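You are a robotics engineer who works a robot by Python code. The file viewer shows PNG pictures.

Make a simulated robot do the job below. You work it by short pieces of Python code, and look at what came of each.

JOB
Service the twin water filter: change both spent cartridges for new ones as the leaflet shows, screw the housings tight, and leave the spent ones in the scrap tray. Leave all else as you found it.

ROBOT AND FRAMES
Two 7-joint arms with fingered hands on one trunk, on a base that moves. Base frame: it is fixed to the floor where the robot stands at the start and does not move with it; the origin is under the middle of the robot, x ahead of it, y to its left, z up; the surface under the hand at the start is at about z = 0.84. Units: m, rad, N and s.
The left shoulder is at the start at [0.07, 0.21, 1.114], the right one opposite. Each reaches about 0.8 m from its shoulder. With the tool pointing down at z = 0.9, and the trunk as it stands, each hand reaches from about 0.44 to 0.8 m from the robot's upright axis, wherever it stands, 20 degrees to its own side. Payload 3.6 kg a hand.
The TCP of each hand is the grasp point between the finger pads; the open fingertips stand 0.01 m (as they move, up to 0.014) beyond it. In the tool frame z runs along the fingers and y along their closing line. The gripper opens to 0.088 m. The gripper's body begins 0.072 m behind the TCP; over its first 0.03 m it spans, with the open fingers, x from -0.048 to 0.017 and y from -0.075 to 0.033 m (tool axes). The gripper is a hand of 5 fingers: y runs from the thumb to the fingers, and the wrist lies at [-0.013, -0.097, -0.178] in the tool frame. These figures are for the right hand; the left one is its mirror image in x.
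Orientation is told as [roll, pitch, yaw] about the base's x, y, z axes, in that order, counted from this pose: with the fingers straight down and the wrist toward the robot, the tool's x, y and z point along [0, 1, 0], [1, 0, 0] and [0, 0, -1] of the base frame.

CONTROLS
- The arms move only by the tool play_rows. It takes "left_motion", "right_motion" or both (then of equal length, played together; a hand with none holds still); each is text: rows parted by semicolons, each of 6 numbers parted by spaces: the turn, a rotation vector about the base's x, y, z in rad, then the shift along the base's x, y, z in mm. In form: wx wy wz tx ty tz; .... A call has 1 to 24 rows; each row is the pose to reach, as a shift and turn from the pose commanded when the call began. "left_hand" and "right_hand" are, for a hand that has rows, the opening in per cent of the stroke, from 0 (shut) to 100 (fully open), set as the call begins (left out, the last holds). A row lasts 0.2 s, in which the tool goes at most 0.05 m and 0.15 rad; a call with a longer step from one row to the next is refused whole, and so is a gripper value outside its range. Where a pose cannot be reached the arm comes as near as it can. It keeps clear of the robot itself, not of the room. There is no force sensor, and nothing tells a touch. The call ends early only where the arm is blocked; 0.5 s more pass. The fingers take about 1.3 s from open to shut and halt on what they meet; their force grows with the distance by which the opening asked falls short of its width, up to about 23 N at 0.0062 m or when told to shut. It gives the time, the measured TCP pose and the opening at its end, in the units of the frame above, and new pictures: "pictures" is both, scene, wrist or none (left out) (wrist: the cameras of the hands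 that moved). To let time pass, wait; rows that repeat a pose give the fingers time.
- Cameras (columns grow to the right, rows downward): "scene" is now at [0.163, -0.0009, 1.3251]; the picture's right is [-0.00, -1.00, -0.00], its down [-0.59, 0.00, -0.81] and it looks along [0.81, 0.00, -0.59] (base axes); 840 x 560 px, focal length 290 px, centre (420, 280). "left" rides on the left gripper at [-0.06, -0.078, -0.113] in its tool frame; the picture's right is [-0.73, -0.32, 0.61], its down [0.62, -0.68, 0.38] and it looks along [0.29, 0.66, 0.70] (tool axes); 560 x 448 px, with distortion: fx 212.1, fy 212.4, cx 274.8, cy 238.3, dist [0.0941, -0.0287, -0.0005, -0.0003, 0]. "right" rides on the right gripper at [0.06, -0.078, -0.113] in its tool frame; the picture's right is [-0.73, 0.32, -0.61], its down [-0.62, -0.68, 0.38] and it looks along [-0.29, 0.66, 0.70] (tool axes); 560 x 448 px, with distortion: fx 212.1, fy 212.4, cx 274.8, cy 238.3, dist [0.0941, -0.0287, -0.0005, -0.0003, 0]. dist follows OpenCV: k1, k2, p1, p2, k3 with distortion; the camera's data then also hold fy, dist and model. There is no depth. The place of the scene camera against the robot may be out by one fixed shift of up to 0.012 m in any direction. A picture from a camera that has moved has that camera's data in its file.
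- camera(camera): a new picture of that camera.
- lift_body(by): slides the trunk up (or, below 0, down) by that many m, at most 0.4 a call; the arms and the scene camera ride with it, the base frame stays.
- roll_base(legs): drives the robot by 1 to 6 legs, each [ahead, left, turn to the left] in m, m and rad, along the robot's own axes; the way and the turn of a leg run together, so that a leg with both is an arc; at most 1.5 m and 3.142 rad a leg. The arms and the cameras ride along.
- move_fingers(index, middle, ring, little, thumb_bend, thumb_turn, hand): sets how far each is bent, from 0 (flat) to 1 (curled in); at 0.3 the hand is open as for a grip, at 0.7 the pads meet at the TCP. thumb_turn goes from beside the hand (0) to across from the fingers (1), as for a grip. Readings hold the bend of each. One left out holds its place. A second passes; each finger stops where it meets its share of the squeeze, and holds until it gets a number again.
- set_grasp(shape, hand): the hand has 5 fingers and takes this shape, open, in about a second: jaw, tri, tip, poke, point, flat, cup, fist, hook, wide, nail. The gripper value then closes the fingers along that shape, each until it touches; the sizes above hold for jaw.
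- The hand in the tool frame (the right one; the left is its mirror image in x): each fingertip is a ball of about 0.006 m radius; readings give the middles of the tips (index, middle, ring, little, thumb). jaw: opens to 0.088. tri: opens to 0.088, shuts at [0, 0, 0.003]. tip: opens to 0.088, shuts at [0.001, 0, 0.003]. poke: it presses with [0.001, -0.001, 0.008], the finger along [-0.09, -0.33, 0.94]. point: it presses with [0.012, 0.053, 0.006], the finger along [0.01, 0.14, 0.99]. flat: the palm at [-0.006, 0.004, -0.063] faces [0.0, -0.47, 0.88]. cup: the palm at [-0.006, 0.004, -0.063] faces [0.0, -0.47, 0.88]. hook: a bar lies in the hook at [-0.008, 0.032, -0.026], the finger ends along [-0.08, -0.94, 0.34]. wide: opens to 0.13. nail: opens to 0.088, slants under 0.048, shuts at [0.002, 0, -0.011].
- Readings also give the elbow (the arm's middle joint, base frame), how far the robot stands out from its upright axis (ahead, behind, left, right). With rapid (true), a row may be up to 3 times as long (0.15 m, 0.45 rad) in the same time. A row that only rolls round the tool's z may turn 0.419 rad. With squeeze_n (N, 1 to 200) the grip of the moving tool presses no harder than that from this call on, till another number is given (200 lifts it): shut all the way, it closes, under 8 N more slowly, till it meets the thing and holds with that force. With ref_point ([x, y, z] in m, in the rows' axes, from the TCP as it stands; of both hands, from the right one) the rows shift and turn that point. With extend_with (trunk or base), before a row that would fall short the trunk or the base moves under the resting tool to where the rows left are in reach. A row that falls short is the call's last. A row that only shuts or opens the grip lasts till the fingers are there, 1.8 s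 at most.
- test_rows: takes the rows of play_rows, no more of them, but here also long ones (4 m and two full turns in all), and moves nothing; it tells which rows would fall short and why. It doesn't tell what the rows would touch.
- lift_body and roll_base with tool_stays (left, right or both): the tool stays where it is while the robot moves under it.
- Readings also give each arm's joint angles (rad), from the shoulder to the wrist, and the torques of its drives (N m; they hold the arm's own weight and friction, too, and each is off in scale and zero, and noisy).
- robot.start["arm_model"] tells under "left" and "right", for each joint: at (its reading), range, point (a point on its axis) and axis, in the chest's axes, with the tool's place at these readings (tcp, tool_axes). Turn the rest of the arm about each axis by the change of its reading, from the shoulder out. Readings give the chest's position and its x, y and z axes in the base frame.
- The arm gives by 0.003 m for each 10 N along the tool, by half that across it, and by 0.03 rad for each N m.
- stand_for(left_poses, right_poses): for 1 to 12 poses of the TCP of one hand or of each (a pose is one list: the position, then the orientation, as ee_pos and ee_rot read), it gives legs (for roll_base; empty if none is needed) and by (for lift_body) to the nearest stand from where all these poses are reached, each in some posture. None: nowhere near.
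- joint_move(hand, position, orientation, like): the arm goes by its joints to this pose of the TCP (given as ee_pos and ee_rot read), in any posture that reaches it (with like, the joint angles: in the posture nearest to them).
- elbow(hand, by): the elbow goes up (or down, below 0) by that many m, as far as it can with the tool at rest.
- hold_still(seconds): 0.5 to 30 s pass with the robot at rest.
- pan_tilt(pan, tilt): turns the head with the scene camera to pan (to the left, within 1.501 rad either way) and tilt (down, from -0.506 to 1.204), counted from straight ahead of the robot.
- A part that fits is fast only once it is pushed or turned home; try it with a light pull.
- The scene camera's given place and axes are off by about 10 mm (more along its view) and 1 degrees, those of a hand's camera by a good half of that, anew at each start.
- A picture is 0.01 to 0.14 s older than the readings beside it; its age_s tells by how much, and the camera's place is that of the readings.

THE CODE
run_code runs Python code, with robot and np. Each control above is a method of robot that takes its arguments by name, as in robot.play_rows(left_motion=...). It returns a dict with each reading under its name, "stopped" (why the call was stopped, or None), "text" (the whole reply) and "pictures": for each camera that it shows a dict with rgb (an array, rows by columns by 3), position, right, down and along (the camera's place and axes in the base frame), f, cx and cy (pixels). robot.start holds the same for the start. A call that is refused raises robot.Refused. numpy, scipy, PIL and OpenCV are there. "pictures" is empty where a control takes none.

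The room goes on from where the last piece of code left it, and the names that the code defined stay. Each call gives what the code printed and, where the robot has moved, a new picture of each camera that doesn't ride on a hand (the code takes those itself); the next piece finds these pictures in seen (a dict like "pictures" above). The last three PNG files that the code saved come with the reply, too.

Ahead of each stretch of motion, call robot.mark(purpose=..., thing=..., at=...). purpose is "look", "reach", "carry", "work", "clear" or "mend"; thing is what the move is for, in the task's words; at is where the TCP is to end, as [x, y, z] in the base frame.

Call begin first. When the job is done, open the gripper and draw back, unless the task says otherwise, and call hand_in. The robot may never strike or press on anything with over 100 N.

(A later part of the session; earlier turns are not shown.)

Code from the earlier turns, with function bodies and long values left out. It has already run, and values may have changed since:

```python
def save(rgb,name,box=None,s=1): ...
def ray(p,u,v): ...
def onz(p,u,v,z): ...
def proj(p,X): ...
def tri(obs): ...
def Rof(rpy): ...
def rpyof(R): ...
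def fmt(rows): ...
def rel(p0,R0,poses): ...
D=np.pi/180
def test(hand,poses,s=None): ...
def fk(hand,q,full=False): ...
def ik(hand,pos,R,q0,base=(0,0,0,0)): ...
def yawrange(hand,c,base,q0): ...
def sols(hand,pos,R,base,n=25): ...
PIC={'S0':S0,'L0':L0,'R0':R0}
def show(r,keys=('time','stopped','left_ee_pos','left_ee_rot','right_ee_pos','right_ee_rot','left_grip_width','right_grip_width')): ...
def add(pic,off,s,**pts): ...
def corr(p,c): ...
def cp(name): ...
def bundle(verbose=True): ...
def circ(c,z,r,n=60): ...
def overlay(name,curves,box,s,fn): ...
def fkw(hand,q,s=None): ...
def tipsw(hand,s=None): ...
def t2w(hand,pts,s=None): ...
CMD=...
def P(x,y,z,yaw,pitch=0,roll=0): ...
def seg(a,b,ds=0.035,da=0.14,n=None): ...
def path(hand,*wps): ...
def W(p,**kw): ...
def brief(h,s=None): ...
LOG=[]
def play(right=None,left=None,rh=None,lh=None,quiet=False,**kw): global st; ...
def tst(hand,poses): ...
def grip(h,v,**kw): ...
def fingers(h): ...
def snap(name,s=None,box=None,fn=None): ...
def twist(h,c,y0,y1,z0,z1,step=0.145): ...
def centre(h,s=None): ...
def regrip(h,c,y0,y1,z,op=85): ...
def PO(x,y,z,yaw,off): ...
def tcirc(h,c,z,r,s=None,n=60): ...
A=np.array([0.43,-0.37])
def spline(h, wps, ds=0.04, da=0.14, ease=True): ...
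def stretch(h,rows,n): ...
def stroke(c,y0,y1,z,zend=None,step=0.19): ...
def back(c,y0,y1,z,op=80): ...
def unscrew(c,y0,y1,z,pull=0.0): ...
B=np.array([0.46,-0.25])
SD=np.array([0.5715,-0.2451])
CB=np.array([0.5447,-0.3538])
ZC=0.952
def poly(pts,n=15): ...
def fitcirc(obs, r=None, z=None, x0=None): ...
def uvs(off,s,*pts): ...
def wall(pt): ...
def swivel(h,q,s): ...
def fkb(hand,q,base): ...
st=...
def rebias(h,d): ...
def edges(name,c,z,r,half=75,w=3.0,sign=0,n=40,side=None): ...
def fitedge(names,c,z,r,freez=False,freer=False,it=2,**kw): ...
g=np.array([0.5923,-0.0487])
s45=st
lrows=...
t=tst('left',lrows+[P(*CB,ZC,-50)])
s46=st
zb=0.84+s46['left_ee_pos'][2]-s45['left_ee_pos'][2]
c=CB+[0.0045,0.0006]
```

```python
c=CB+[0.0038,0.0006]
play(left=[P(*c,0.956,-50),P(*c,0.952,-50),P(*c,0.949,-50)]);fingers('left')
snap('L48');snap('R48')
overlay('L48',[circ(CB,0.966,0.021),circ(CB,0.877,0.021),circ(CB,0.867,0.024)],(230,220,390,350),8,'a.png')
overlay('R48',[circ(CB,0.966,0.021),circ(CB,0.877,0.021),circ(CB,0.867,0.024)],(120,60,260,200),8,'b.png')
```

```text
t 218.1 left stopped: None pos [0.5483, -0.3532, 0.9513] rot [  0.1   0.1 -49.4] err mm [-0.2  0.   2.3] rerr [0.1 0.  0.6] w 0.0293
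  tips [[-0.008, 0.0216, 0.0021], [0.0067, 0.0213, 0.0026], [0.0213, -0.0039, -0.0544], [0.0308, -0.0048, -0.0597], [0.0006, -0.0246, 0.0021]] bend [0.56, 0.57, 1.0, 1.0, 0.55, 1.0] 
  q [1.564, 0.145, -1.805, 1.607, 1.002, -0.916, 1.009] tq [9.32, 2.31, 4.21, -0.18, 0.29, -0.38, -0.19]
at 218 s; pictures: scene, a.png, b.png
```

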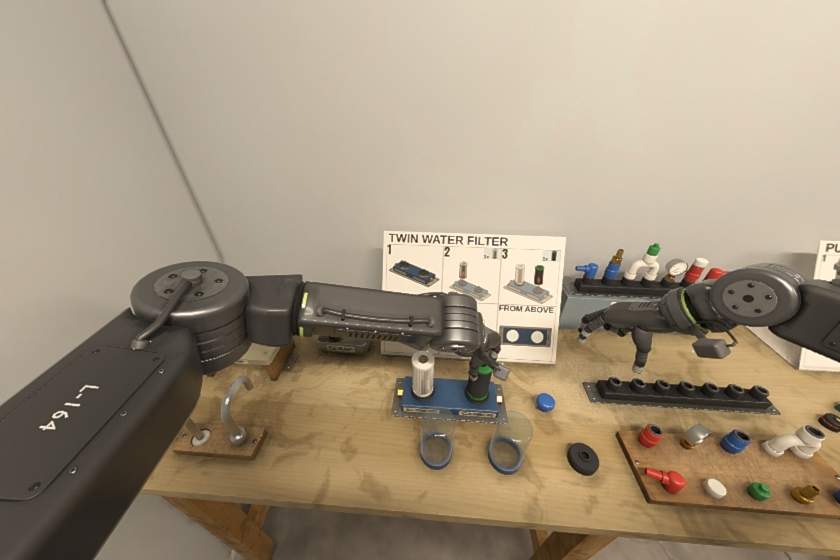

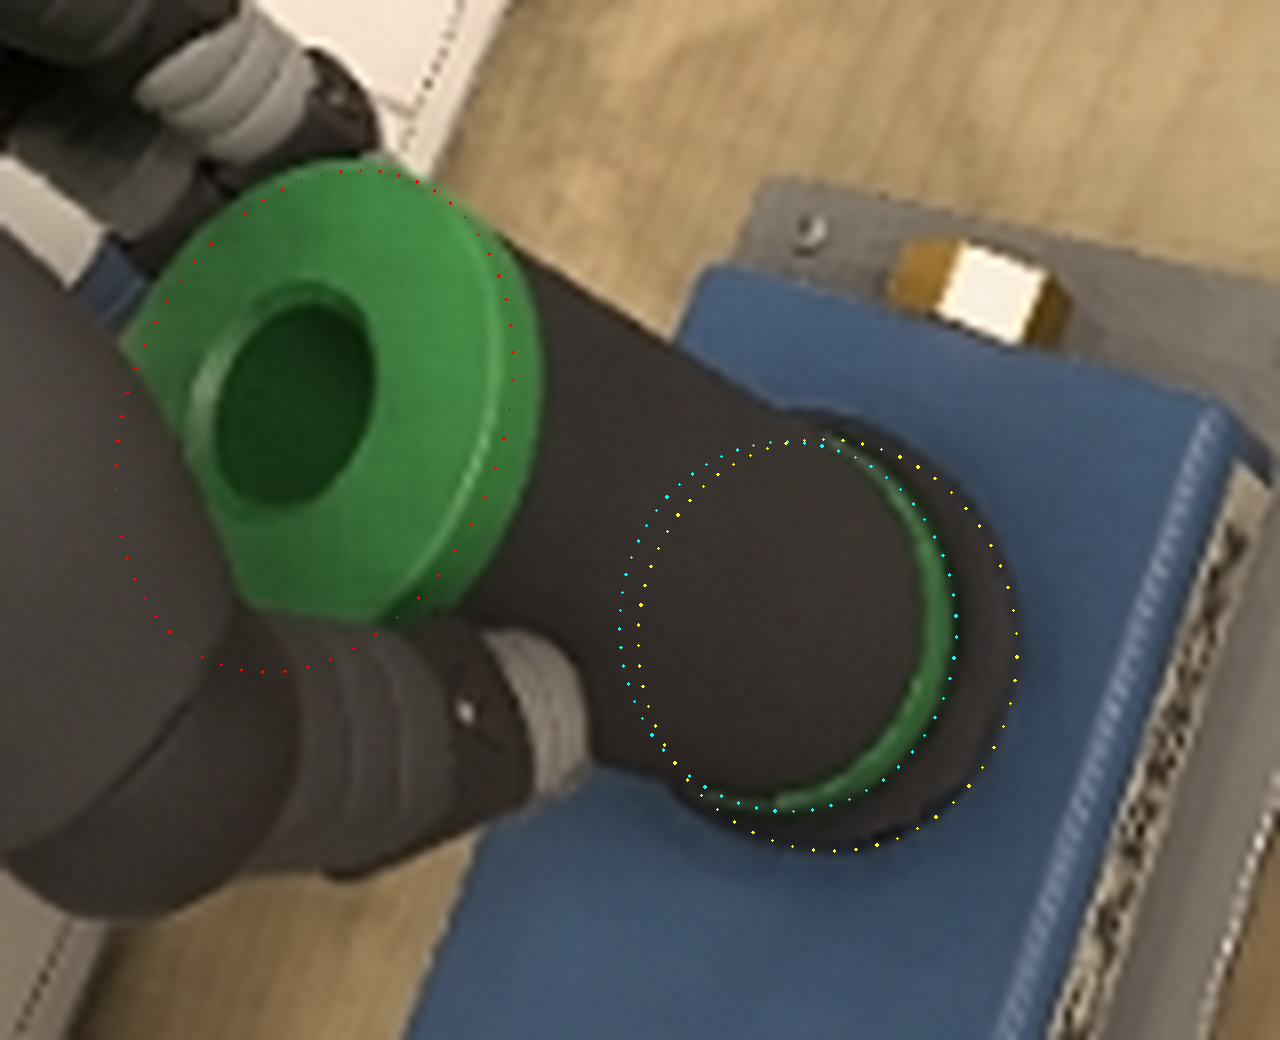

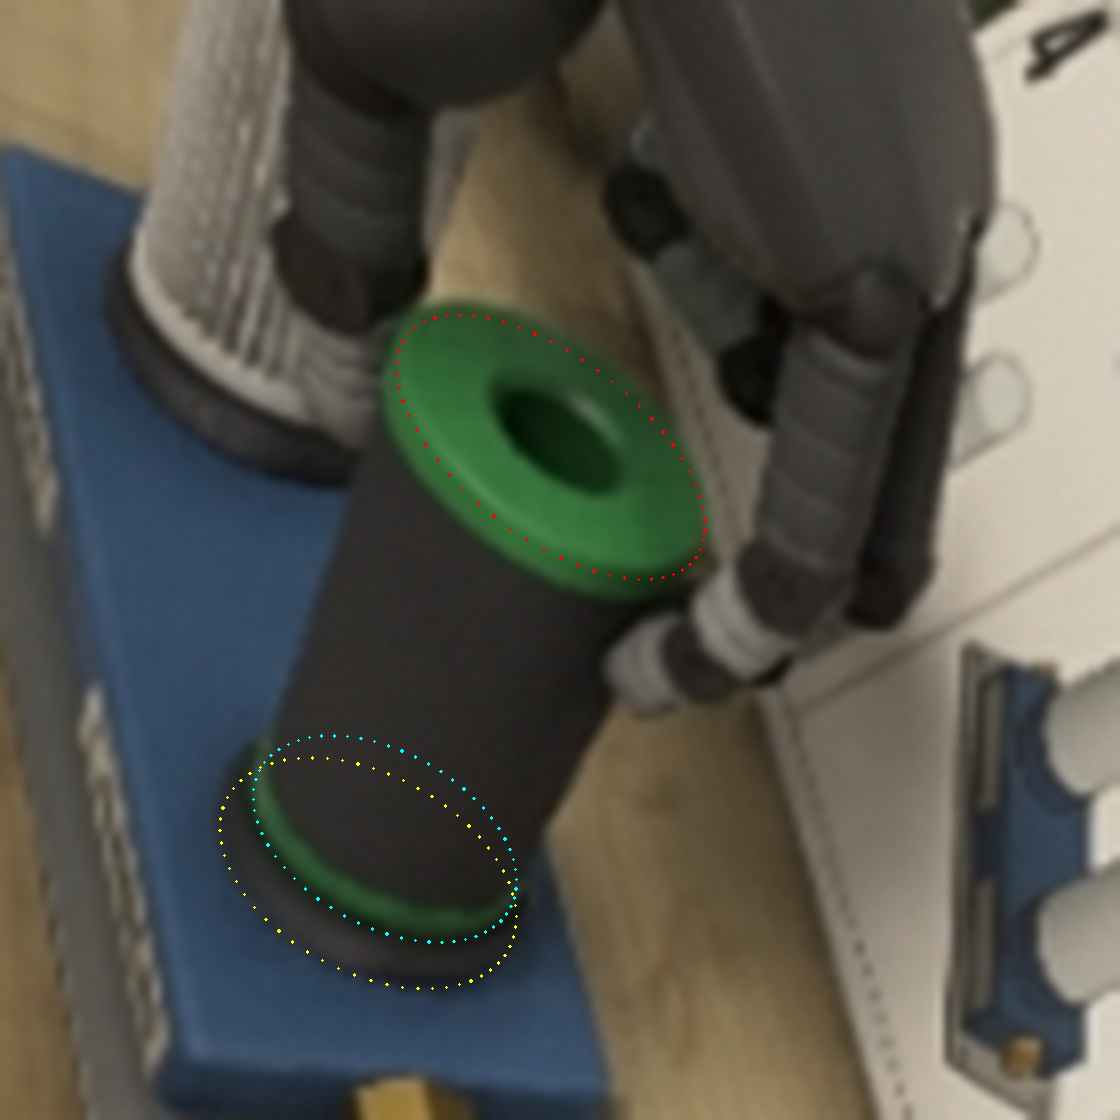

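```python
robot.mark(purpose='clear',thing='new carbon cartridge',at=[0.62,0.03,1.04])
play(left=[P(*(CB+[0.003,0.0005]),0.9515,-50)]*3,lh=80)
lrows=spline('left',[(CB[0]+0.003,CB[1]+0.001,0.985,-50),(0.553,-0.325,1.02,-51),(0.585,-0.16,1.04,-58),(0.62,0.03,1.04,-65)],ds=0.04)
t=tst('left',lrows);print(len(lrows),t)
if t.startswith('every') and st['left_grip_width']>0.052: play(left=lrows)
print(st['left_elbow'],wall(st['left_elbow']))
snap('L49',2.5);snap('R49');snap('S49')
for nm in (['S49'],['R49'],['R31'],['S31'],['L33']):
    print(nm,'A',fitedge(nm,A+[0.001,0],0.8405,0.0298,half=60,sign=1),'B',fitedge(nm,B,0.8405,0.0298,half=60,sign=1))
overlay('R49',[circ(A,0.84,0.0298),circ(B,0.84,0.0298),circ(A,0.945,0.028),circ(CB,0.966,0.021),circ(SD,0.966,0.021)],(0,0,260,240),5.5,'a.png')
```

```text
t 219.3 left stopped: None pos [0.5474, -0.3523, 0.9513] rot [  0.1   0.3 -49.4] err mm [-0.3  1.  -0.2] rerr [0.3 0.1 0.6] w 0.0672
13 every row is in reach
t 222.5 left stopped: None pos [0.6216, 0.0311, 1.0386] rot [  0.1   0.  -64.7] err mm [ 1.6  1.1 -1.4] rerr [ 0.  -0.1  0.3] w 0.0712
[0.351, 0.2961, 1.2167] 0.16087270000000004
['S49'] A (array([ 0.4316, -0.3705]), 0.8405, 0.0298, np.float64(0.07), [40]) B (array([ 0.4599, -0.2498]), 0.8405, 0.0298, np.float64(0.1), [40])
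['R49'] A (array([ 0.4317, -0.3715]), 0.8405, 0.0298, np.float64(0.13), [37]) B (array([ 0.4599, -0.2518]), 0.8405, 0.0298, np.float64(0.19), [37])
['R31'] A (array([ 0.4314, -0.3712]), 0.8405, 0.0298, np.float64(0.82), [31]) B (array([ 0.4602, -0.2505]), 0.8405, 0.0298, np.float64(0.13), [35])
['S31'] A (array([ 0.4316, -0.3706]), 0.8405, 0.0298, np.float64(0.06), [40]) B (array([ 0.46  , -0.2498]), 0.8405, 0.0298, np.float64(0.12), [40])
['L33'] A (array([ 0.4327, -0.37  ]), 0.8405, 0.0298, np.float64(0.98), [33]) B (array([ 0.4622, -0.2498]), 0.8405, 0.0298, np.float64(1.15), [37])
at 222 s; pictures: scene, l.png, a.png
```

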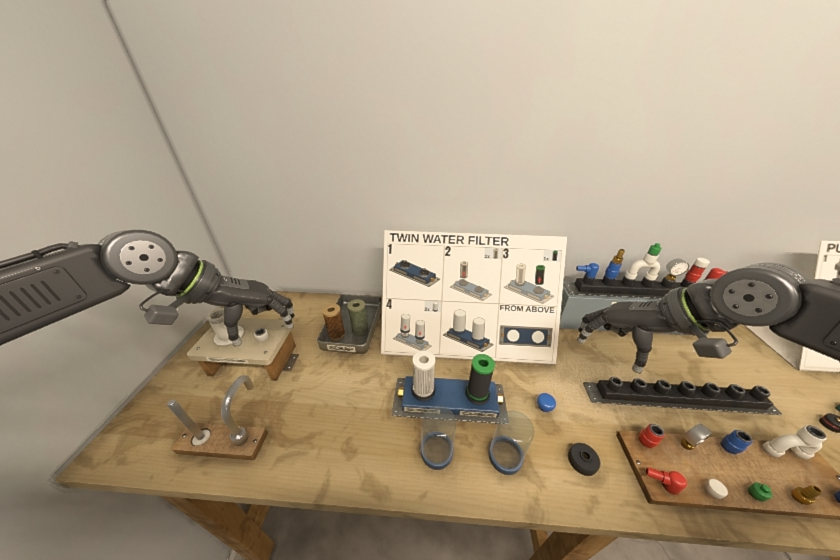

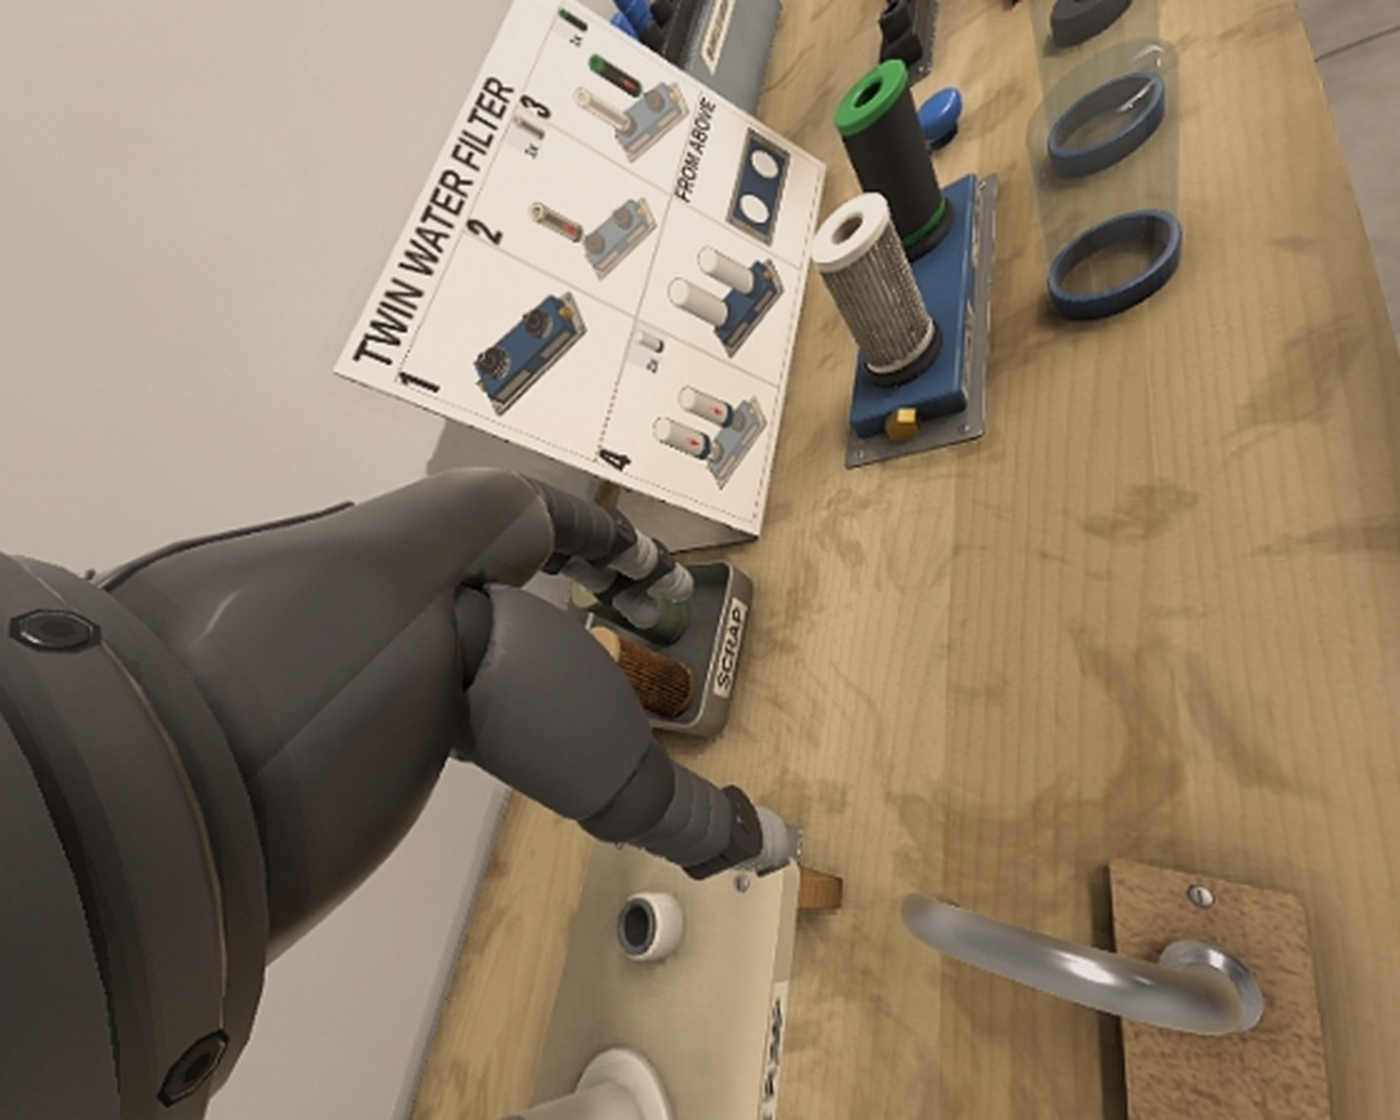

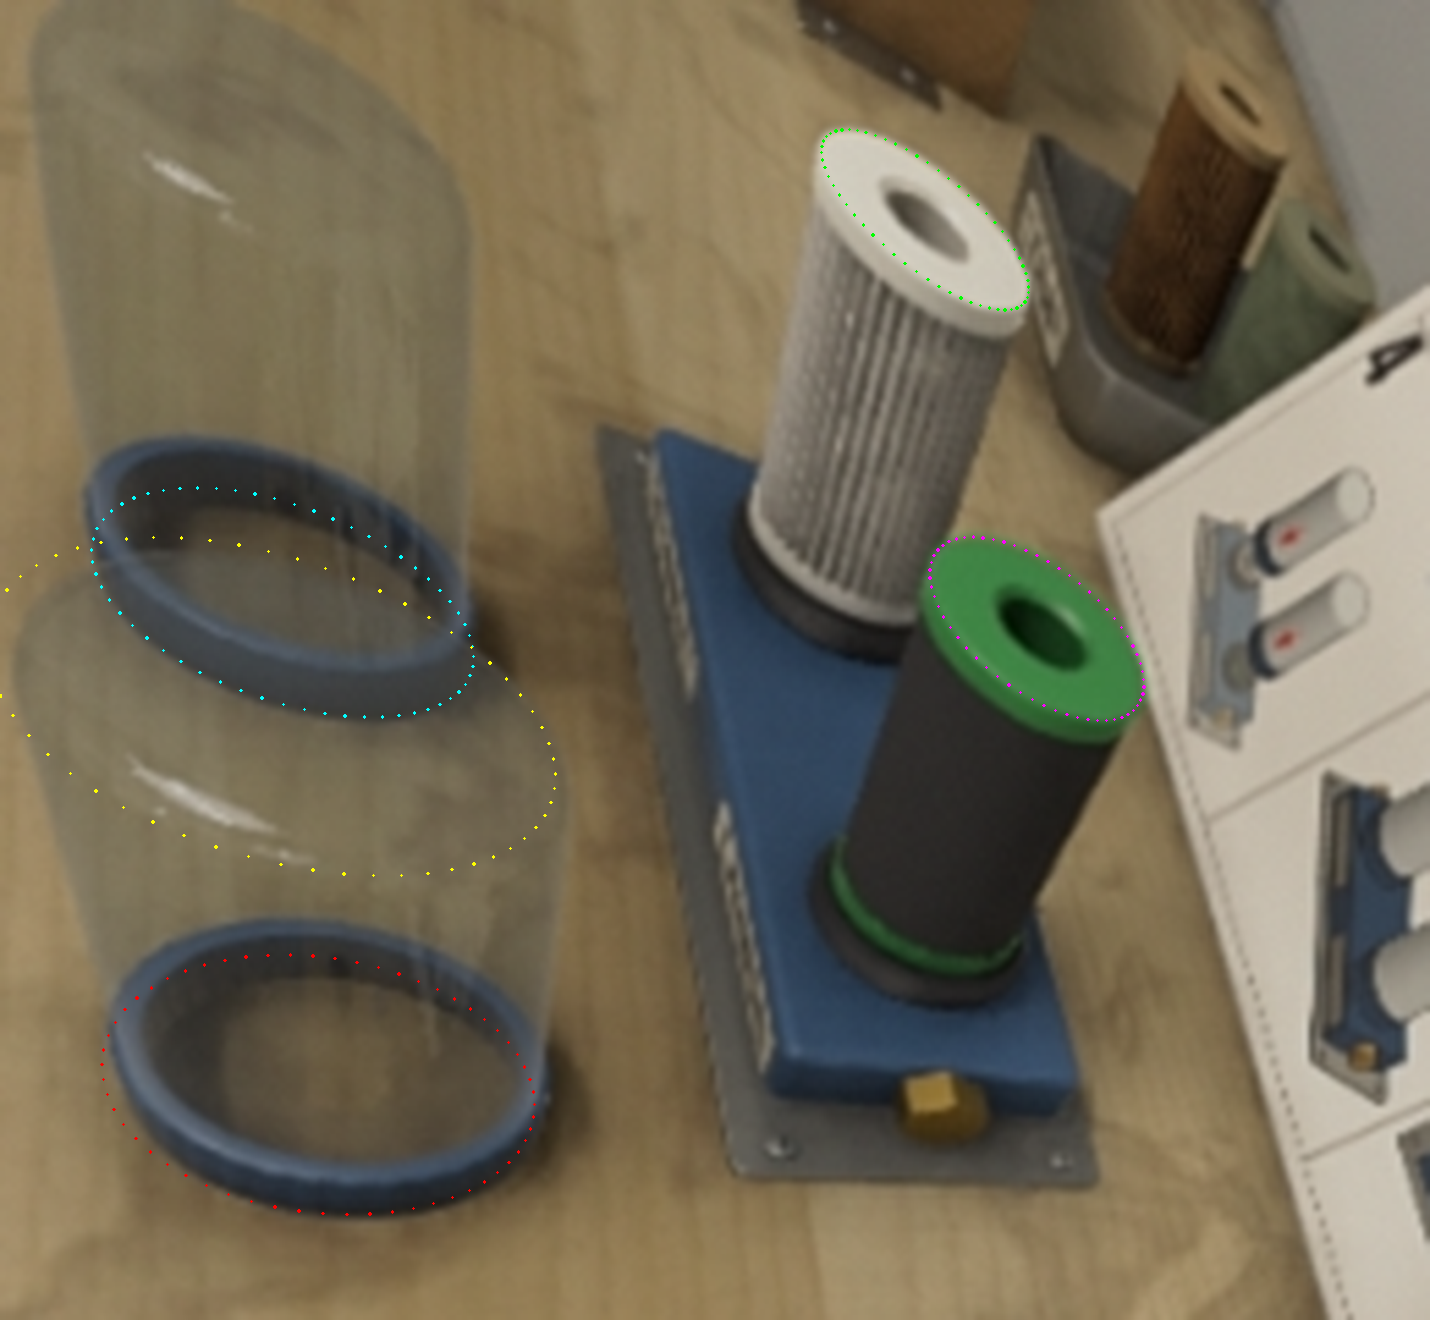

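```python
rs=[s for s in LOG if s['time']>178]
pm=np.mean([s['right_ee_pos'] for s in rs],0);rm=np.mean([s['right_ee_rot'] for s in rs],0)
print(pm.round(4),(rm/D).round(2),np.std([s['right_ee_pos'] for s in rs],0).round(4))
CMD['right']=(pm,Rof(rm-np.array([0.002,0,0.001])))
A=np.array([0.4316,-0.3708]);B=np.array([0.460,-0.2502]);ZT=0.931
robot.mark(purpose='reach',thing='carbon housing',at=[float(A[0]),float(A[1]),ZT])
rrows=spline('right',[(0.455,-0.44,1.01,58),(0.433,-0.378,0.99,80),(*A,0.97,85)])
t=tst('right',rrows+[P(*A,ZT,85)]);print(len(rrows),t)
if t.startswith('every'): play(right=rrows,rh=88)
snap('R50')
overlay('R50',[circ(A,0.84,0.0298),circ(A,0.854,0.0298),circ(A,0.945,0.028)],(150,200,350,370),7,'a.png')
print(fitedge(['R50'],A,0.8405,0.0298,half=60,sign=1))
```

```text
[ 0.4924 -0.5508  1.0236] [2.400e-01 2.000e-02 2.997e+01] [0.0005 0.0006 0.0005]
8 every row is in reach
t 225.4 right stopped: None pos [0.4318, -0.3701, 0.971] rot [ 0.2  0.1 85. ] err mm [0.2 0.7 1. ] rerr [-0.   0.2 -0. ] w 0.078
(array([ 0.4317, -0.3717]), 0.8405, 0.0298, np.float64(0.13), [40])
at 225 s; pictures: scene, a.png
```

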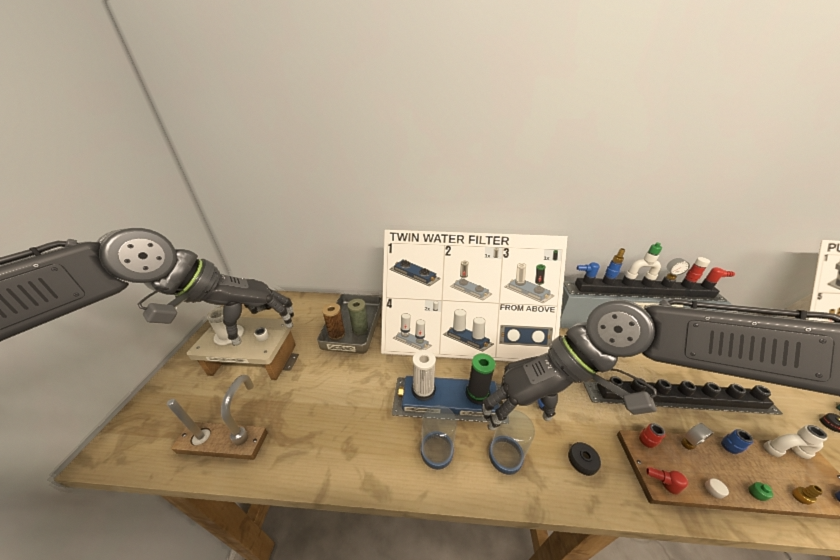

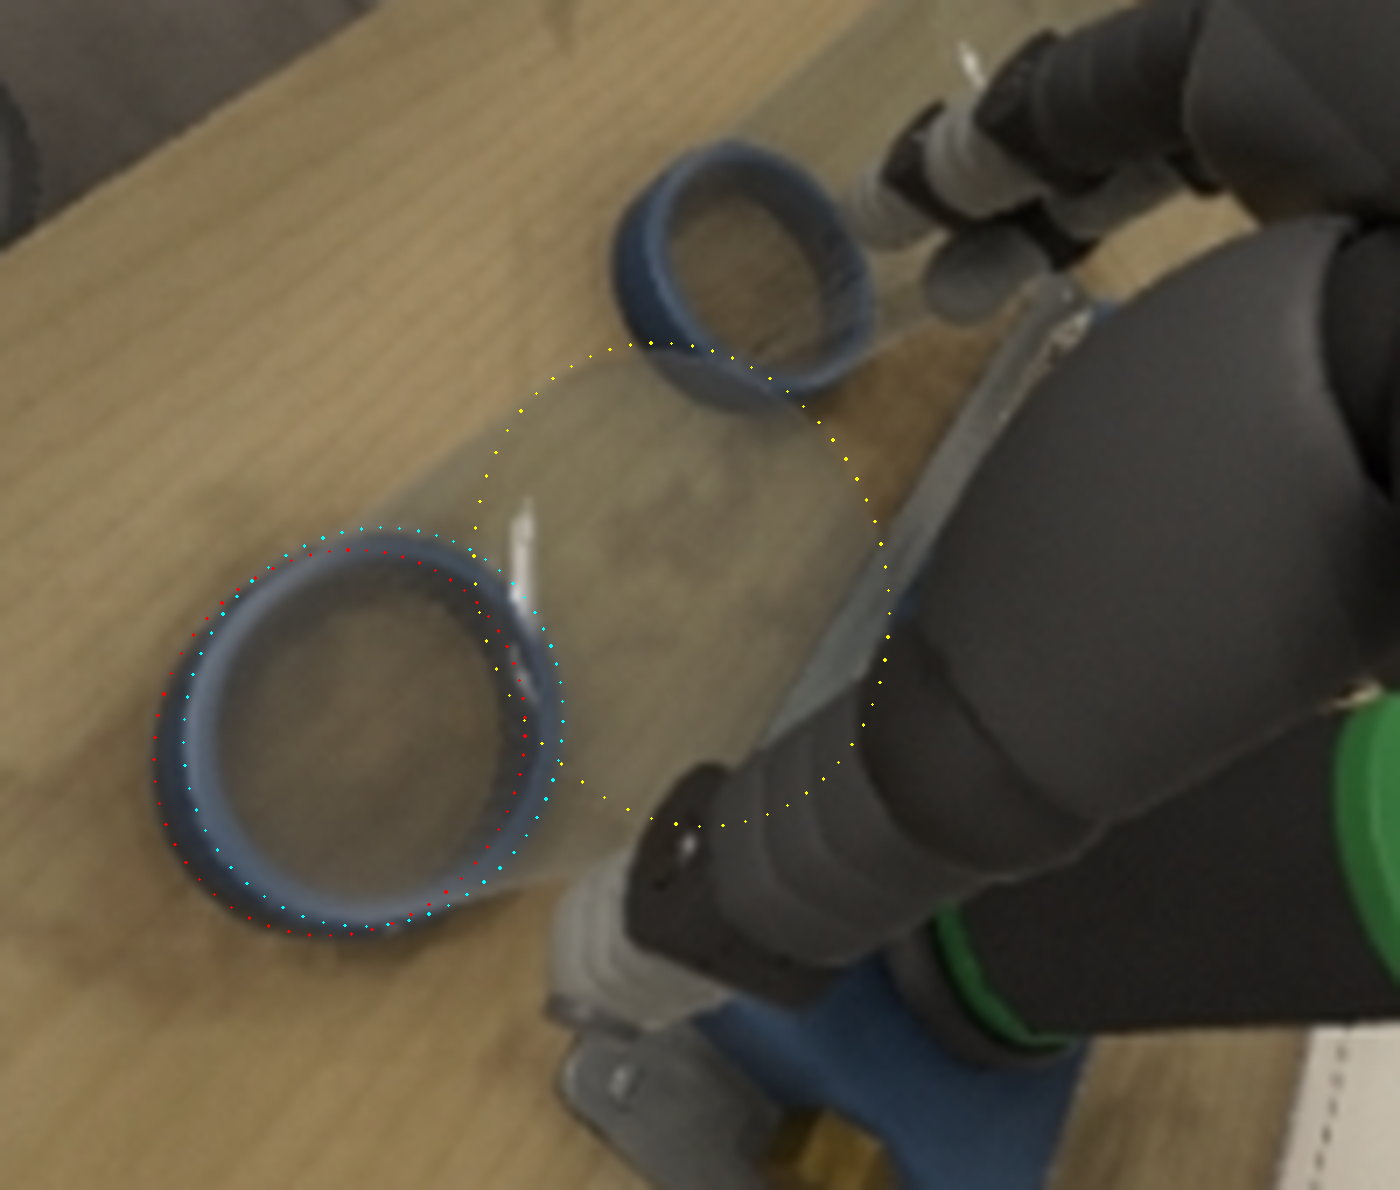

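```python
a=np.array([0.4318,-0.3714])
play(right=[P(*a,z,85) for z in (0.955,0.941,0.934,ZT)])
grip('right',0);centre('right');snap('R51');s51=st
robot.mark(purpose='carry',thing='carbon housing',at=[float(CB[0]),float(CB[1]),0.967])
rrows=spline('right',[(a[0],a[1],0.96,85),(a[0]+0.006,a[1],1.02,87),(0.47,-0.365,1.07,92),(0.525,-0.357,1.077,98),(*CB,1.065,100)],ds=0.034)
t=tst('right',rrows+[P(*CB,1.03,108),P(*CB,0.99,120),P(*CB,0.967,130)]);print(len(rrows),t)
if t.startswith('every') and 0.04<st['right_grip_width']<0.058: play(right=rrows);centre('right')
snap('R52');snap('S52');snap('L52');s52=st
zb=0.8405+1.065-ZT
overlay('R52',[circ(CB,zb,0.0298),circ(CB,zb+0.0135,0.0298),circ(CB,0.966,0.021)],(160,240,290,350),10,'a.png')
overlay('S52',[circ(CB,zb,0.0298),circ(CB,0.966,0.021)],(440,300,550,410),10,'b.png')
overlay('L52',[circ(CB,zb,0.0298),circ(CB,0.966,0.021)],(300,0,410,110),10,'c.png')
for nm in (['R52'],['S52']): print(nm,fitedge(nm,CB,zb,0.0298,half=60,w=4))
```

```text
t 226.6 right stopped: None pos [0.4322, -0.3706, 0.9315] rot [ 0.2  0.1 85. ] err mm [0.4 0.8 0.5] rerr [-0.   0.2 -0. ] w 0.078
t 228.4 right stopped: None pos [0.4323, -0.3707, 0.9315] rot [ 0.2  0.1 85. ] err mm [0.5 0.7 0.5] rerr [-0.   0.2 -0. ] w 0.0512
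  grip centre tool [-1.5  0.3] r 31.9 world [ 0.4338 -0.3706  0.9285] tip z [0.0031 0.0029 0.0026]
8 every row is in reach
t 230.5 right stopped: None pos [0.5425, -0.3527, 1.066] rot [  0.4  -0.2 100. ] err mm [-2.2  1.1  1. ] rerr [ 0.2  0.4 -0. ] w 0.0439
  grip centre tool [ 0.7 -0.4] r 31.1 world [ 0.5419 -0.3532  1.063 ] tip z [0.0027 0.0029 0.0026]
['R52'] (array([ 0.5441, -0.3521]), 0.9745, 0.0298, np.float64(1.74), [37])
['S52'] (array([ 0.5437, -0.3522]), 0.9745, 0.0298, np.float64(2.12), [40])
at 231 s; pictures: scene, a.png, b.png, c.png
```

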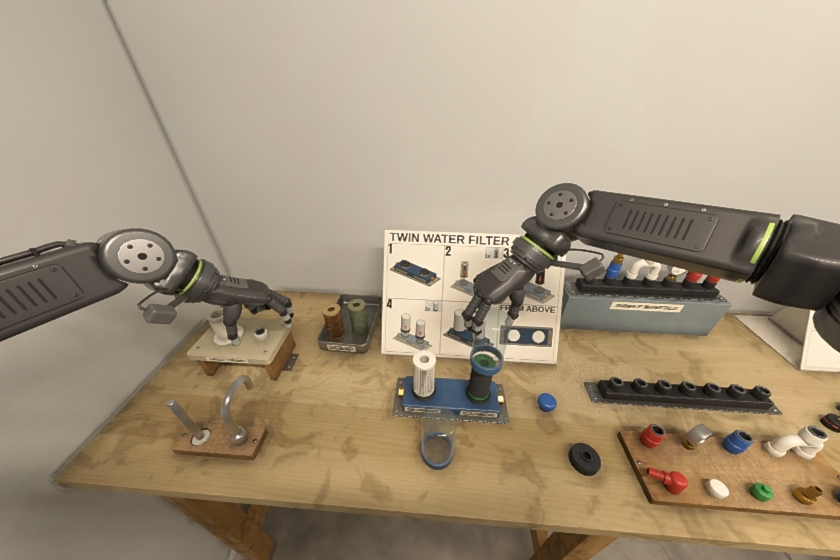

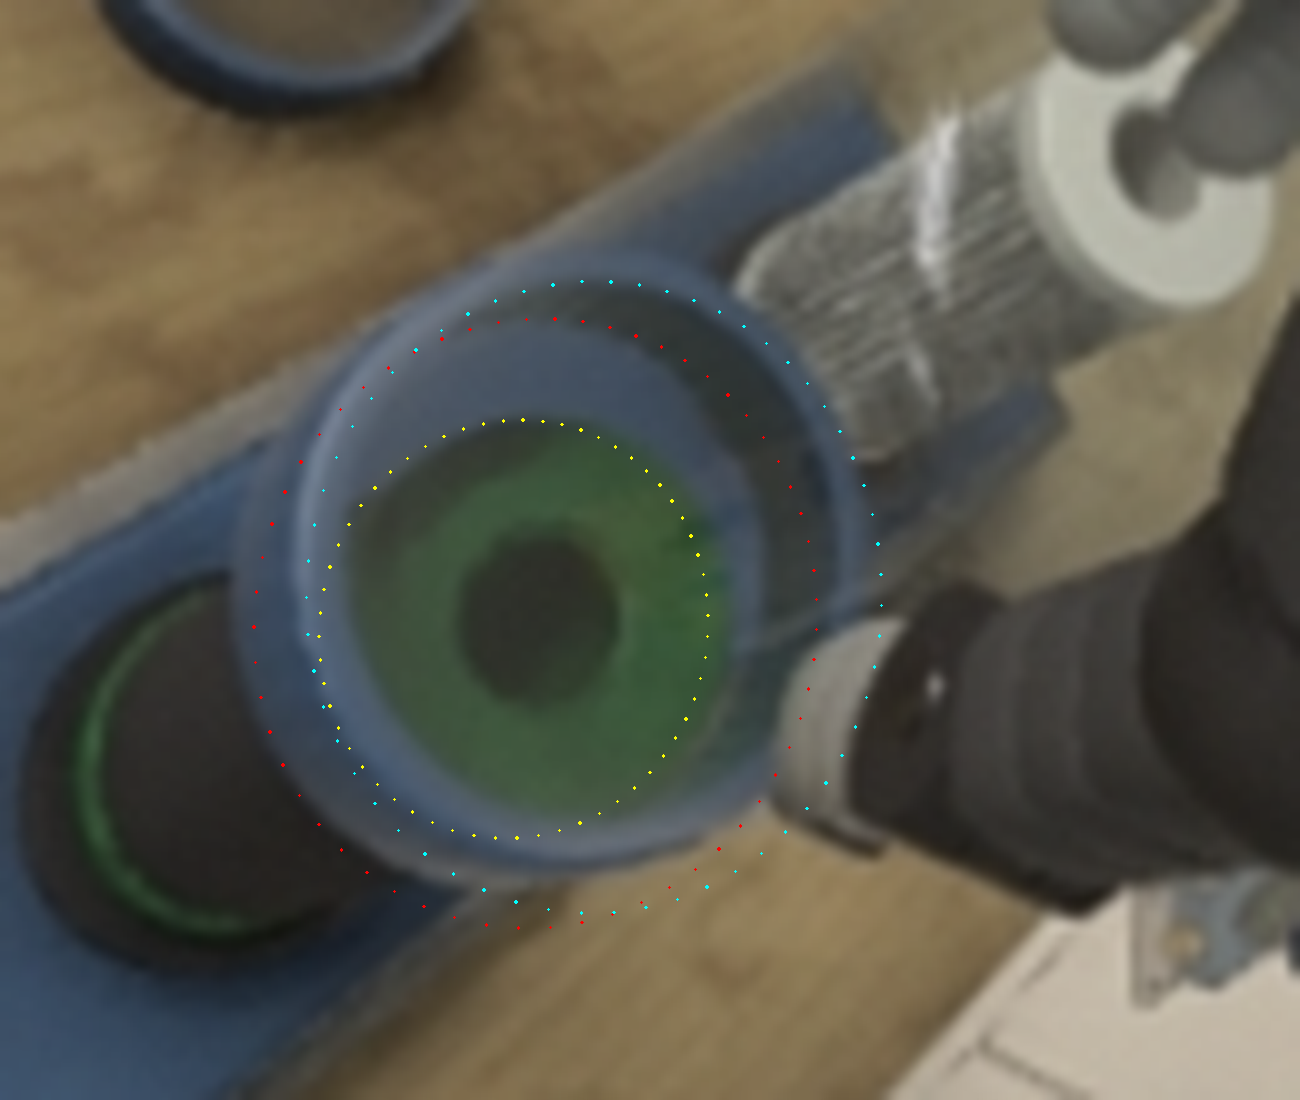

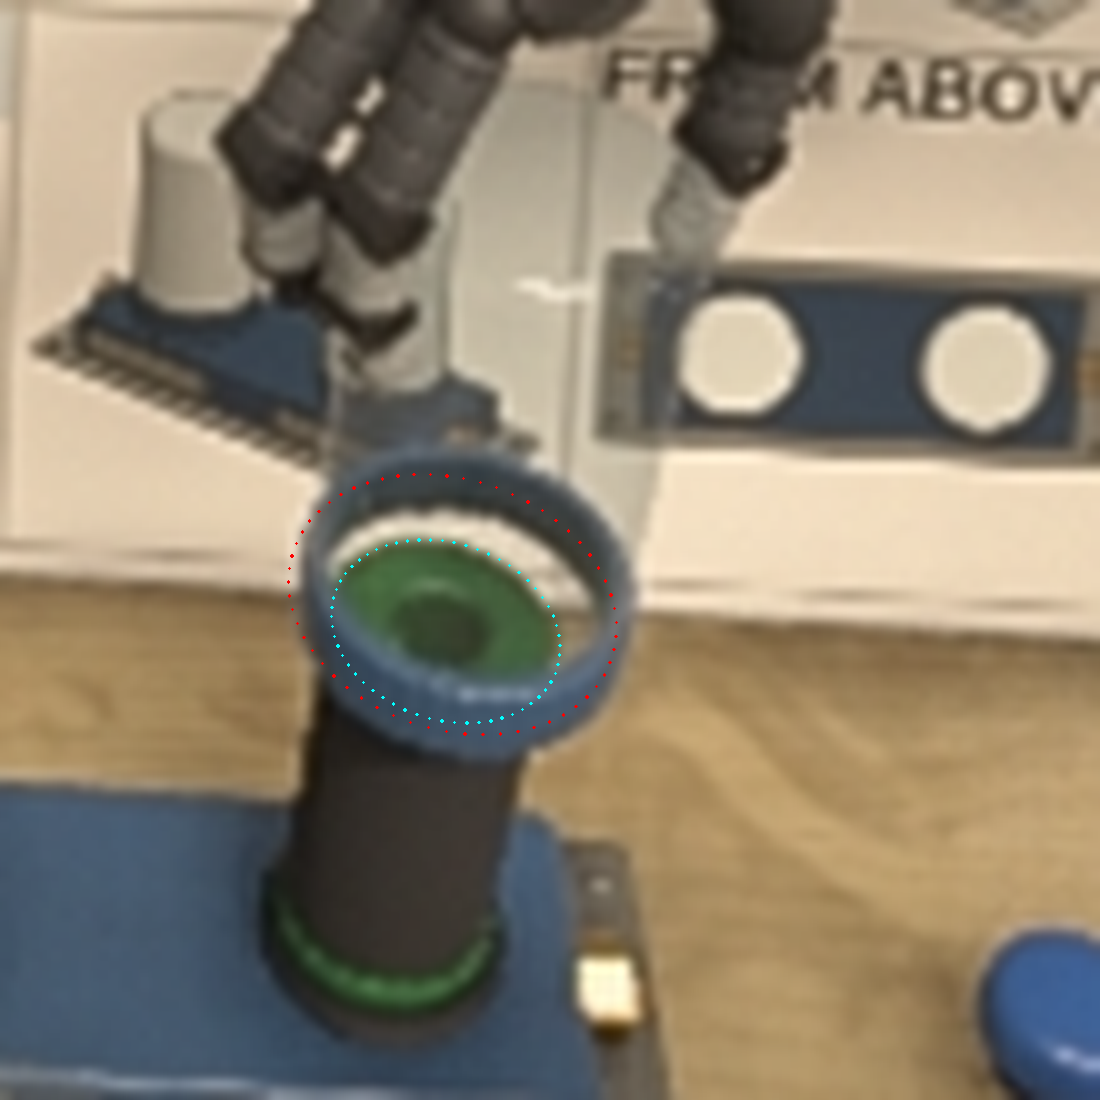

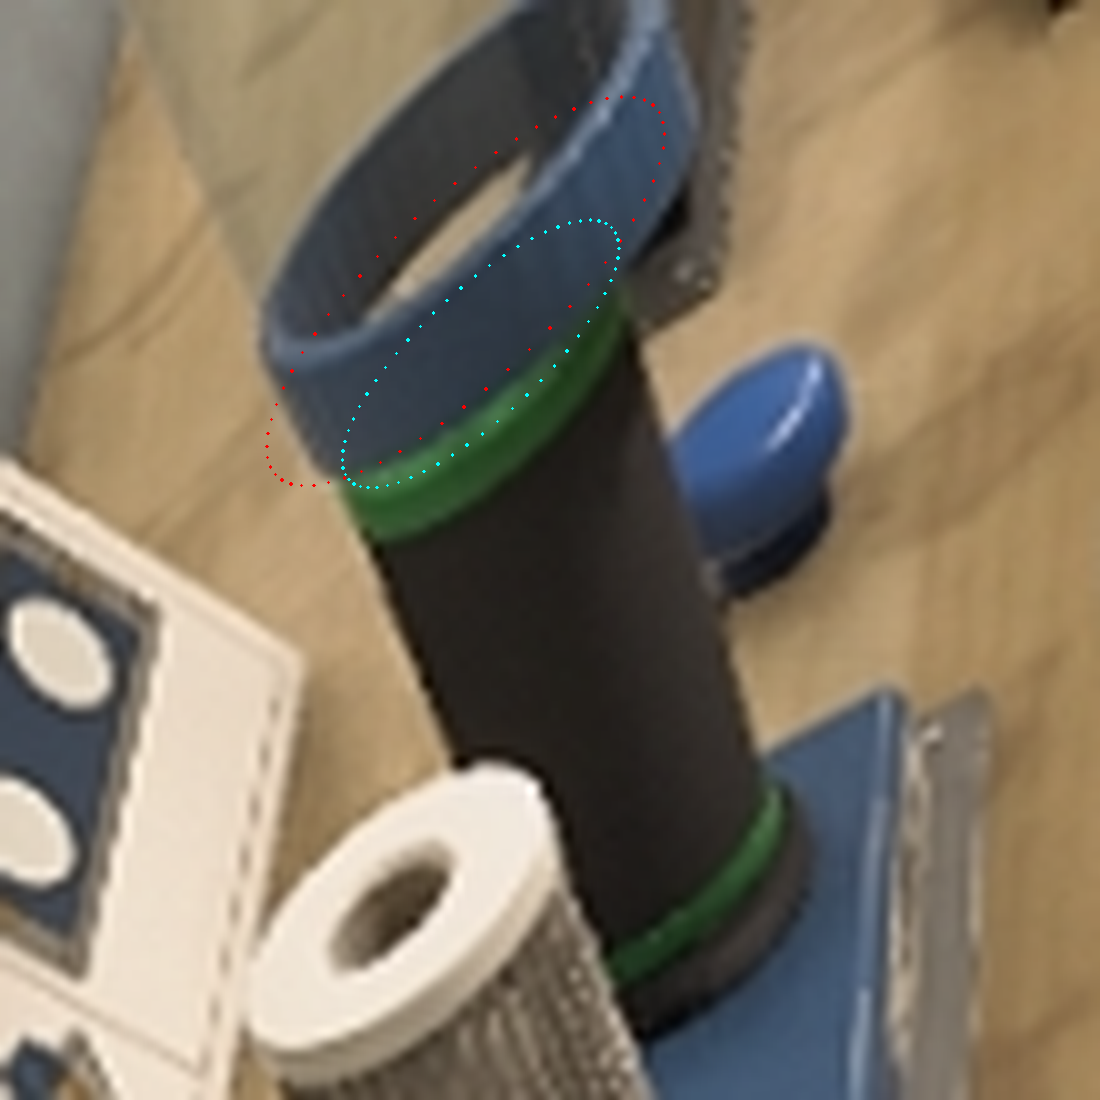

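```python
snap('R53');print(PIC['R53']['position'],PIC['R52']['position'])
c0=CB+[-0.005,0.0]
print('R bottom',fitcirc([('R52',uvs((160,240),10,(231,600),(238,520),(250,715),(320,820),(420,880),(262,455)))],r=0.0298,z=zb,x0=c0))
print('R top',fitcirc([('R52',uvs((160,240),10,(480,268),(600,243),(740,290),(850,450),(868,560),(292,560)))],r=0.0295,z=zb+0.0135,x0=c0))
print('R cart',onz(cp('R52'),160+54.0,240+61.7,0.966).round(4),fitedge(['R52'],CB,0.867,0.0243,sign=1,half=60))
print('S',fitedge(['S52'],c0,zb,0.0298,half=65,w=2),'cart',onz(cp('S52'),440+44.2,300+62.4,0.966).round(4))
print('L',fitcirc([('L52',uvs((300,0),10,(340,482),(420,450),(520,375),(620,275),(680,180),(696,120)))],r=0.0298,z=zb,x0=c0),'boss',fitedge(['L52'],CB,0.867,0.0243,sign=1,side=(-10,70)))
print('SL',fitcirc([('S52',edges('S52',c0,zb,0.0298,half=65,w=2)),('L52',uvs((300,0),10,(340,482),(420,450),(520,375),(620,275),(680,180),(696,120)))],r=0.0298,x0=[*c0,zb]))
print('R51',fitedge(['R51'],a,0.8405,0.0298,half=60,sign=1),s51['right_ee_pos'])
print(st['right_fingertips'])
```

```text
[ 0.4971 -0.4404  1.1803] [ 0.4971 -0.4404  1.1803]
R bottom (array([ 0.5408, -0.3532]), 0.9745, 0.0298, np.float64(0.1))
R top (array([ 0.5408, -0.3516]), 0.988, 0.0295, np.float64(0.36))
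R cart [ 0.5457 -0.3526  0.966 ] (array([ 0.5461, -0.3541]), 0.867, 0.0243, np.float64(0.23), [40])
S (array([ 0.5399, -0.3528]), 0.9745, 0.0298, np.float64(0.49), [39]) cart [ 0.5458 -0.3536  0.966 ]
L (array([ 0.5413, -0.3498]), 0.9745, 0.0298, np.float64(0.12)) boss (array([ 0.5454, -0.3486]), 0.867, 0.0243, np.float64(0.17), [40])
SL (array([ 0.5413, -0.3536]), np.float64(0.9728), 0.0298, np.float64(0.29))
R51 (array([ 0.4313, -0.3708]), 0.8405, 0.0298, np.float64(0.2), [40]) [0.4323, -0.3707, 0.9315]
[[0.0073, 0.03, 0.0027], [-0.0068, 0.0298, 0.0029], [-0.0204, -0.0029, -0.0539], [-0.0311, -0.0048, -0.0592], [0.0009, -0.0315, 0.0026]]
at 231 s; pictures: none, as the robot has not moved
```

```python
fingers('right');print(st['chest position'],st['robot x, y, heading'])
off=(0.0017,0);c=CB+[0.0032,-0.0003]
rows=[PO(*c,z,y,off) for z,y in ((1.063,100),(1.059,100),(1.053,101),(1.044,104),(1.032,108),(1.018,113),(1.004,118),(0.992,122))]
t=tst('right',rows);print(t)
if t.startswith('every'): play(right=rows);fingers('right')
snap('R54');snap('S54');snap('L54');s54=st
zb=0.8395+0.992-ZT
overlay('R54',[circ(CB,zb,0.0298),circ(CB,zb+0.0135,0.0298),circ(CB,0.966,0.021),circ(CB,0.867,0.0243)],(160,220,310,350),9,'a.png')
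overlay('S54',[circ(CB,zb,0.0298),circ(CB,0.867,0.0243)],(430,320,540,430),10,'b.png')
overlay('L54',[circ(CB,zb,0.0298),circ(CB,0.867,0.0243)],(310,10,420,120),10,'c.png')
```

```text
tips [[0.0073, 0.03, 0.0027], [-0.0068, 0.0298, 0.0029], [-0.0204, -0.0029, -0.0539], [-0.0311, -0.0048, -0.0592], [0.0009, -0.0315, 0.0026]] bend [0.48, 0.48, 1.0, 1.0, 0.53, 1.0] 
  q [1.852, 0.73, -1.866, 1.529, 2.405, -1.246, -1.281] tq [13.34, -1.94, 5.53, -0.35, 0.49, -0.01, -0.05]
[0.0727, -0.149, 1.2054] [0.0718, -0.1466, -0.157]
every row is in reach
t 233.0 right stopped: None pos [0.5484, -0.3503, 0.9922] rot [0.000e+00 1.000e-01 1.219e+02] err mm [-0.9  2.9  0.2] rerr [-0.  -0.  -0.1] w 0.0439
  tips [[0.0073, 0.03, 0.0027], [-0.0068, 0.0298, 0.0029], [-0.0204, -0.0029, -0.0539], [-0.0311, -0.0048, -0.0592], [0.0009, -0.0315, 0.0026]] bend [0.48, 0.48, 1.0, 1.0, 0.53, 1.0] 
  q [1.672, 0.581, -1.864, 1.328, 2.367, -1.401, -1.698] tq [15.6, -0.51, 5.1, 0.47, 0.54, -0.13, 0.0]
at 233 s; pictures: scene, a.png, b.png, c.png
```

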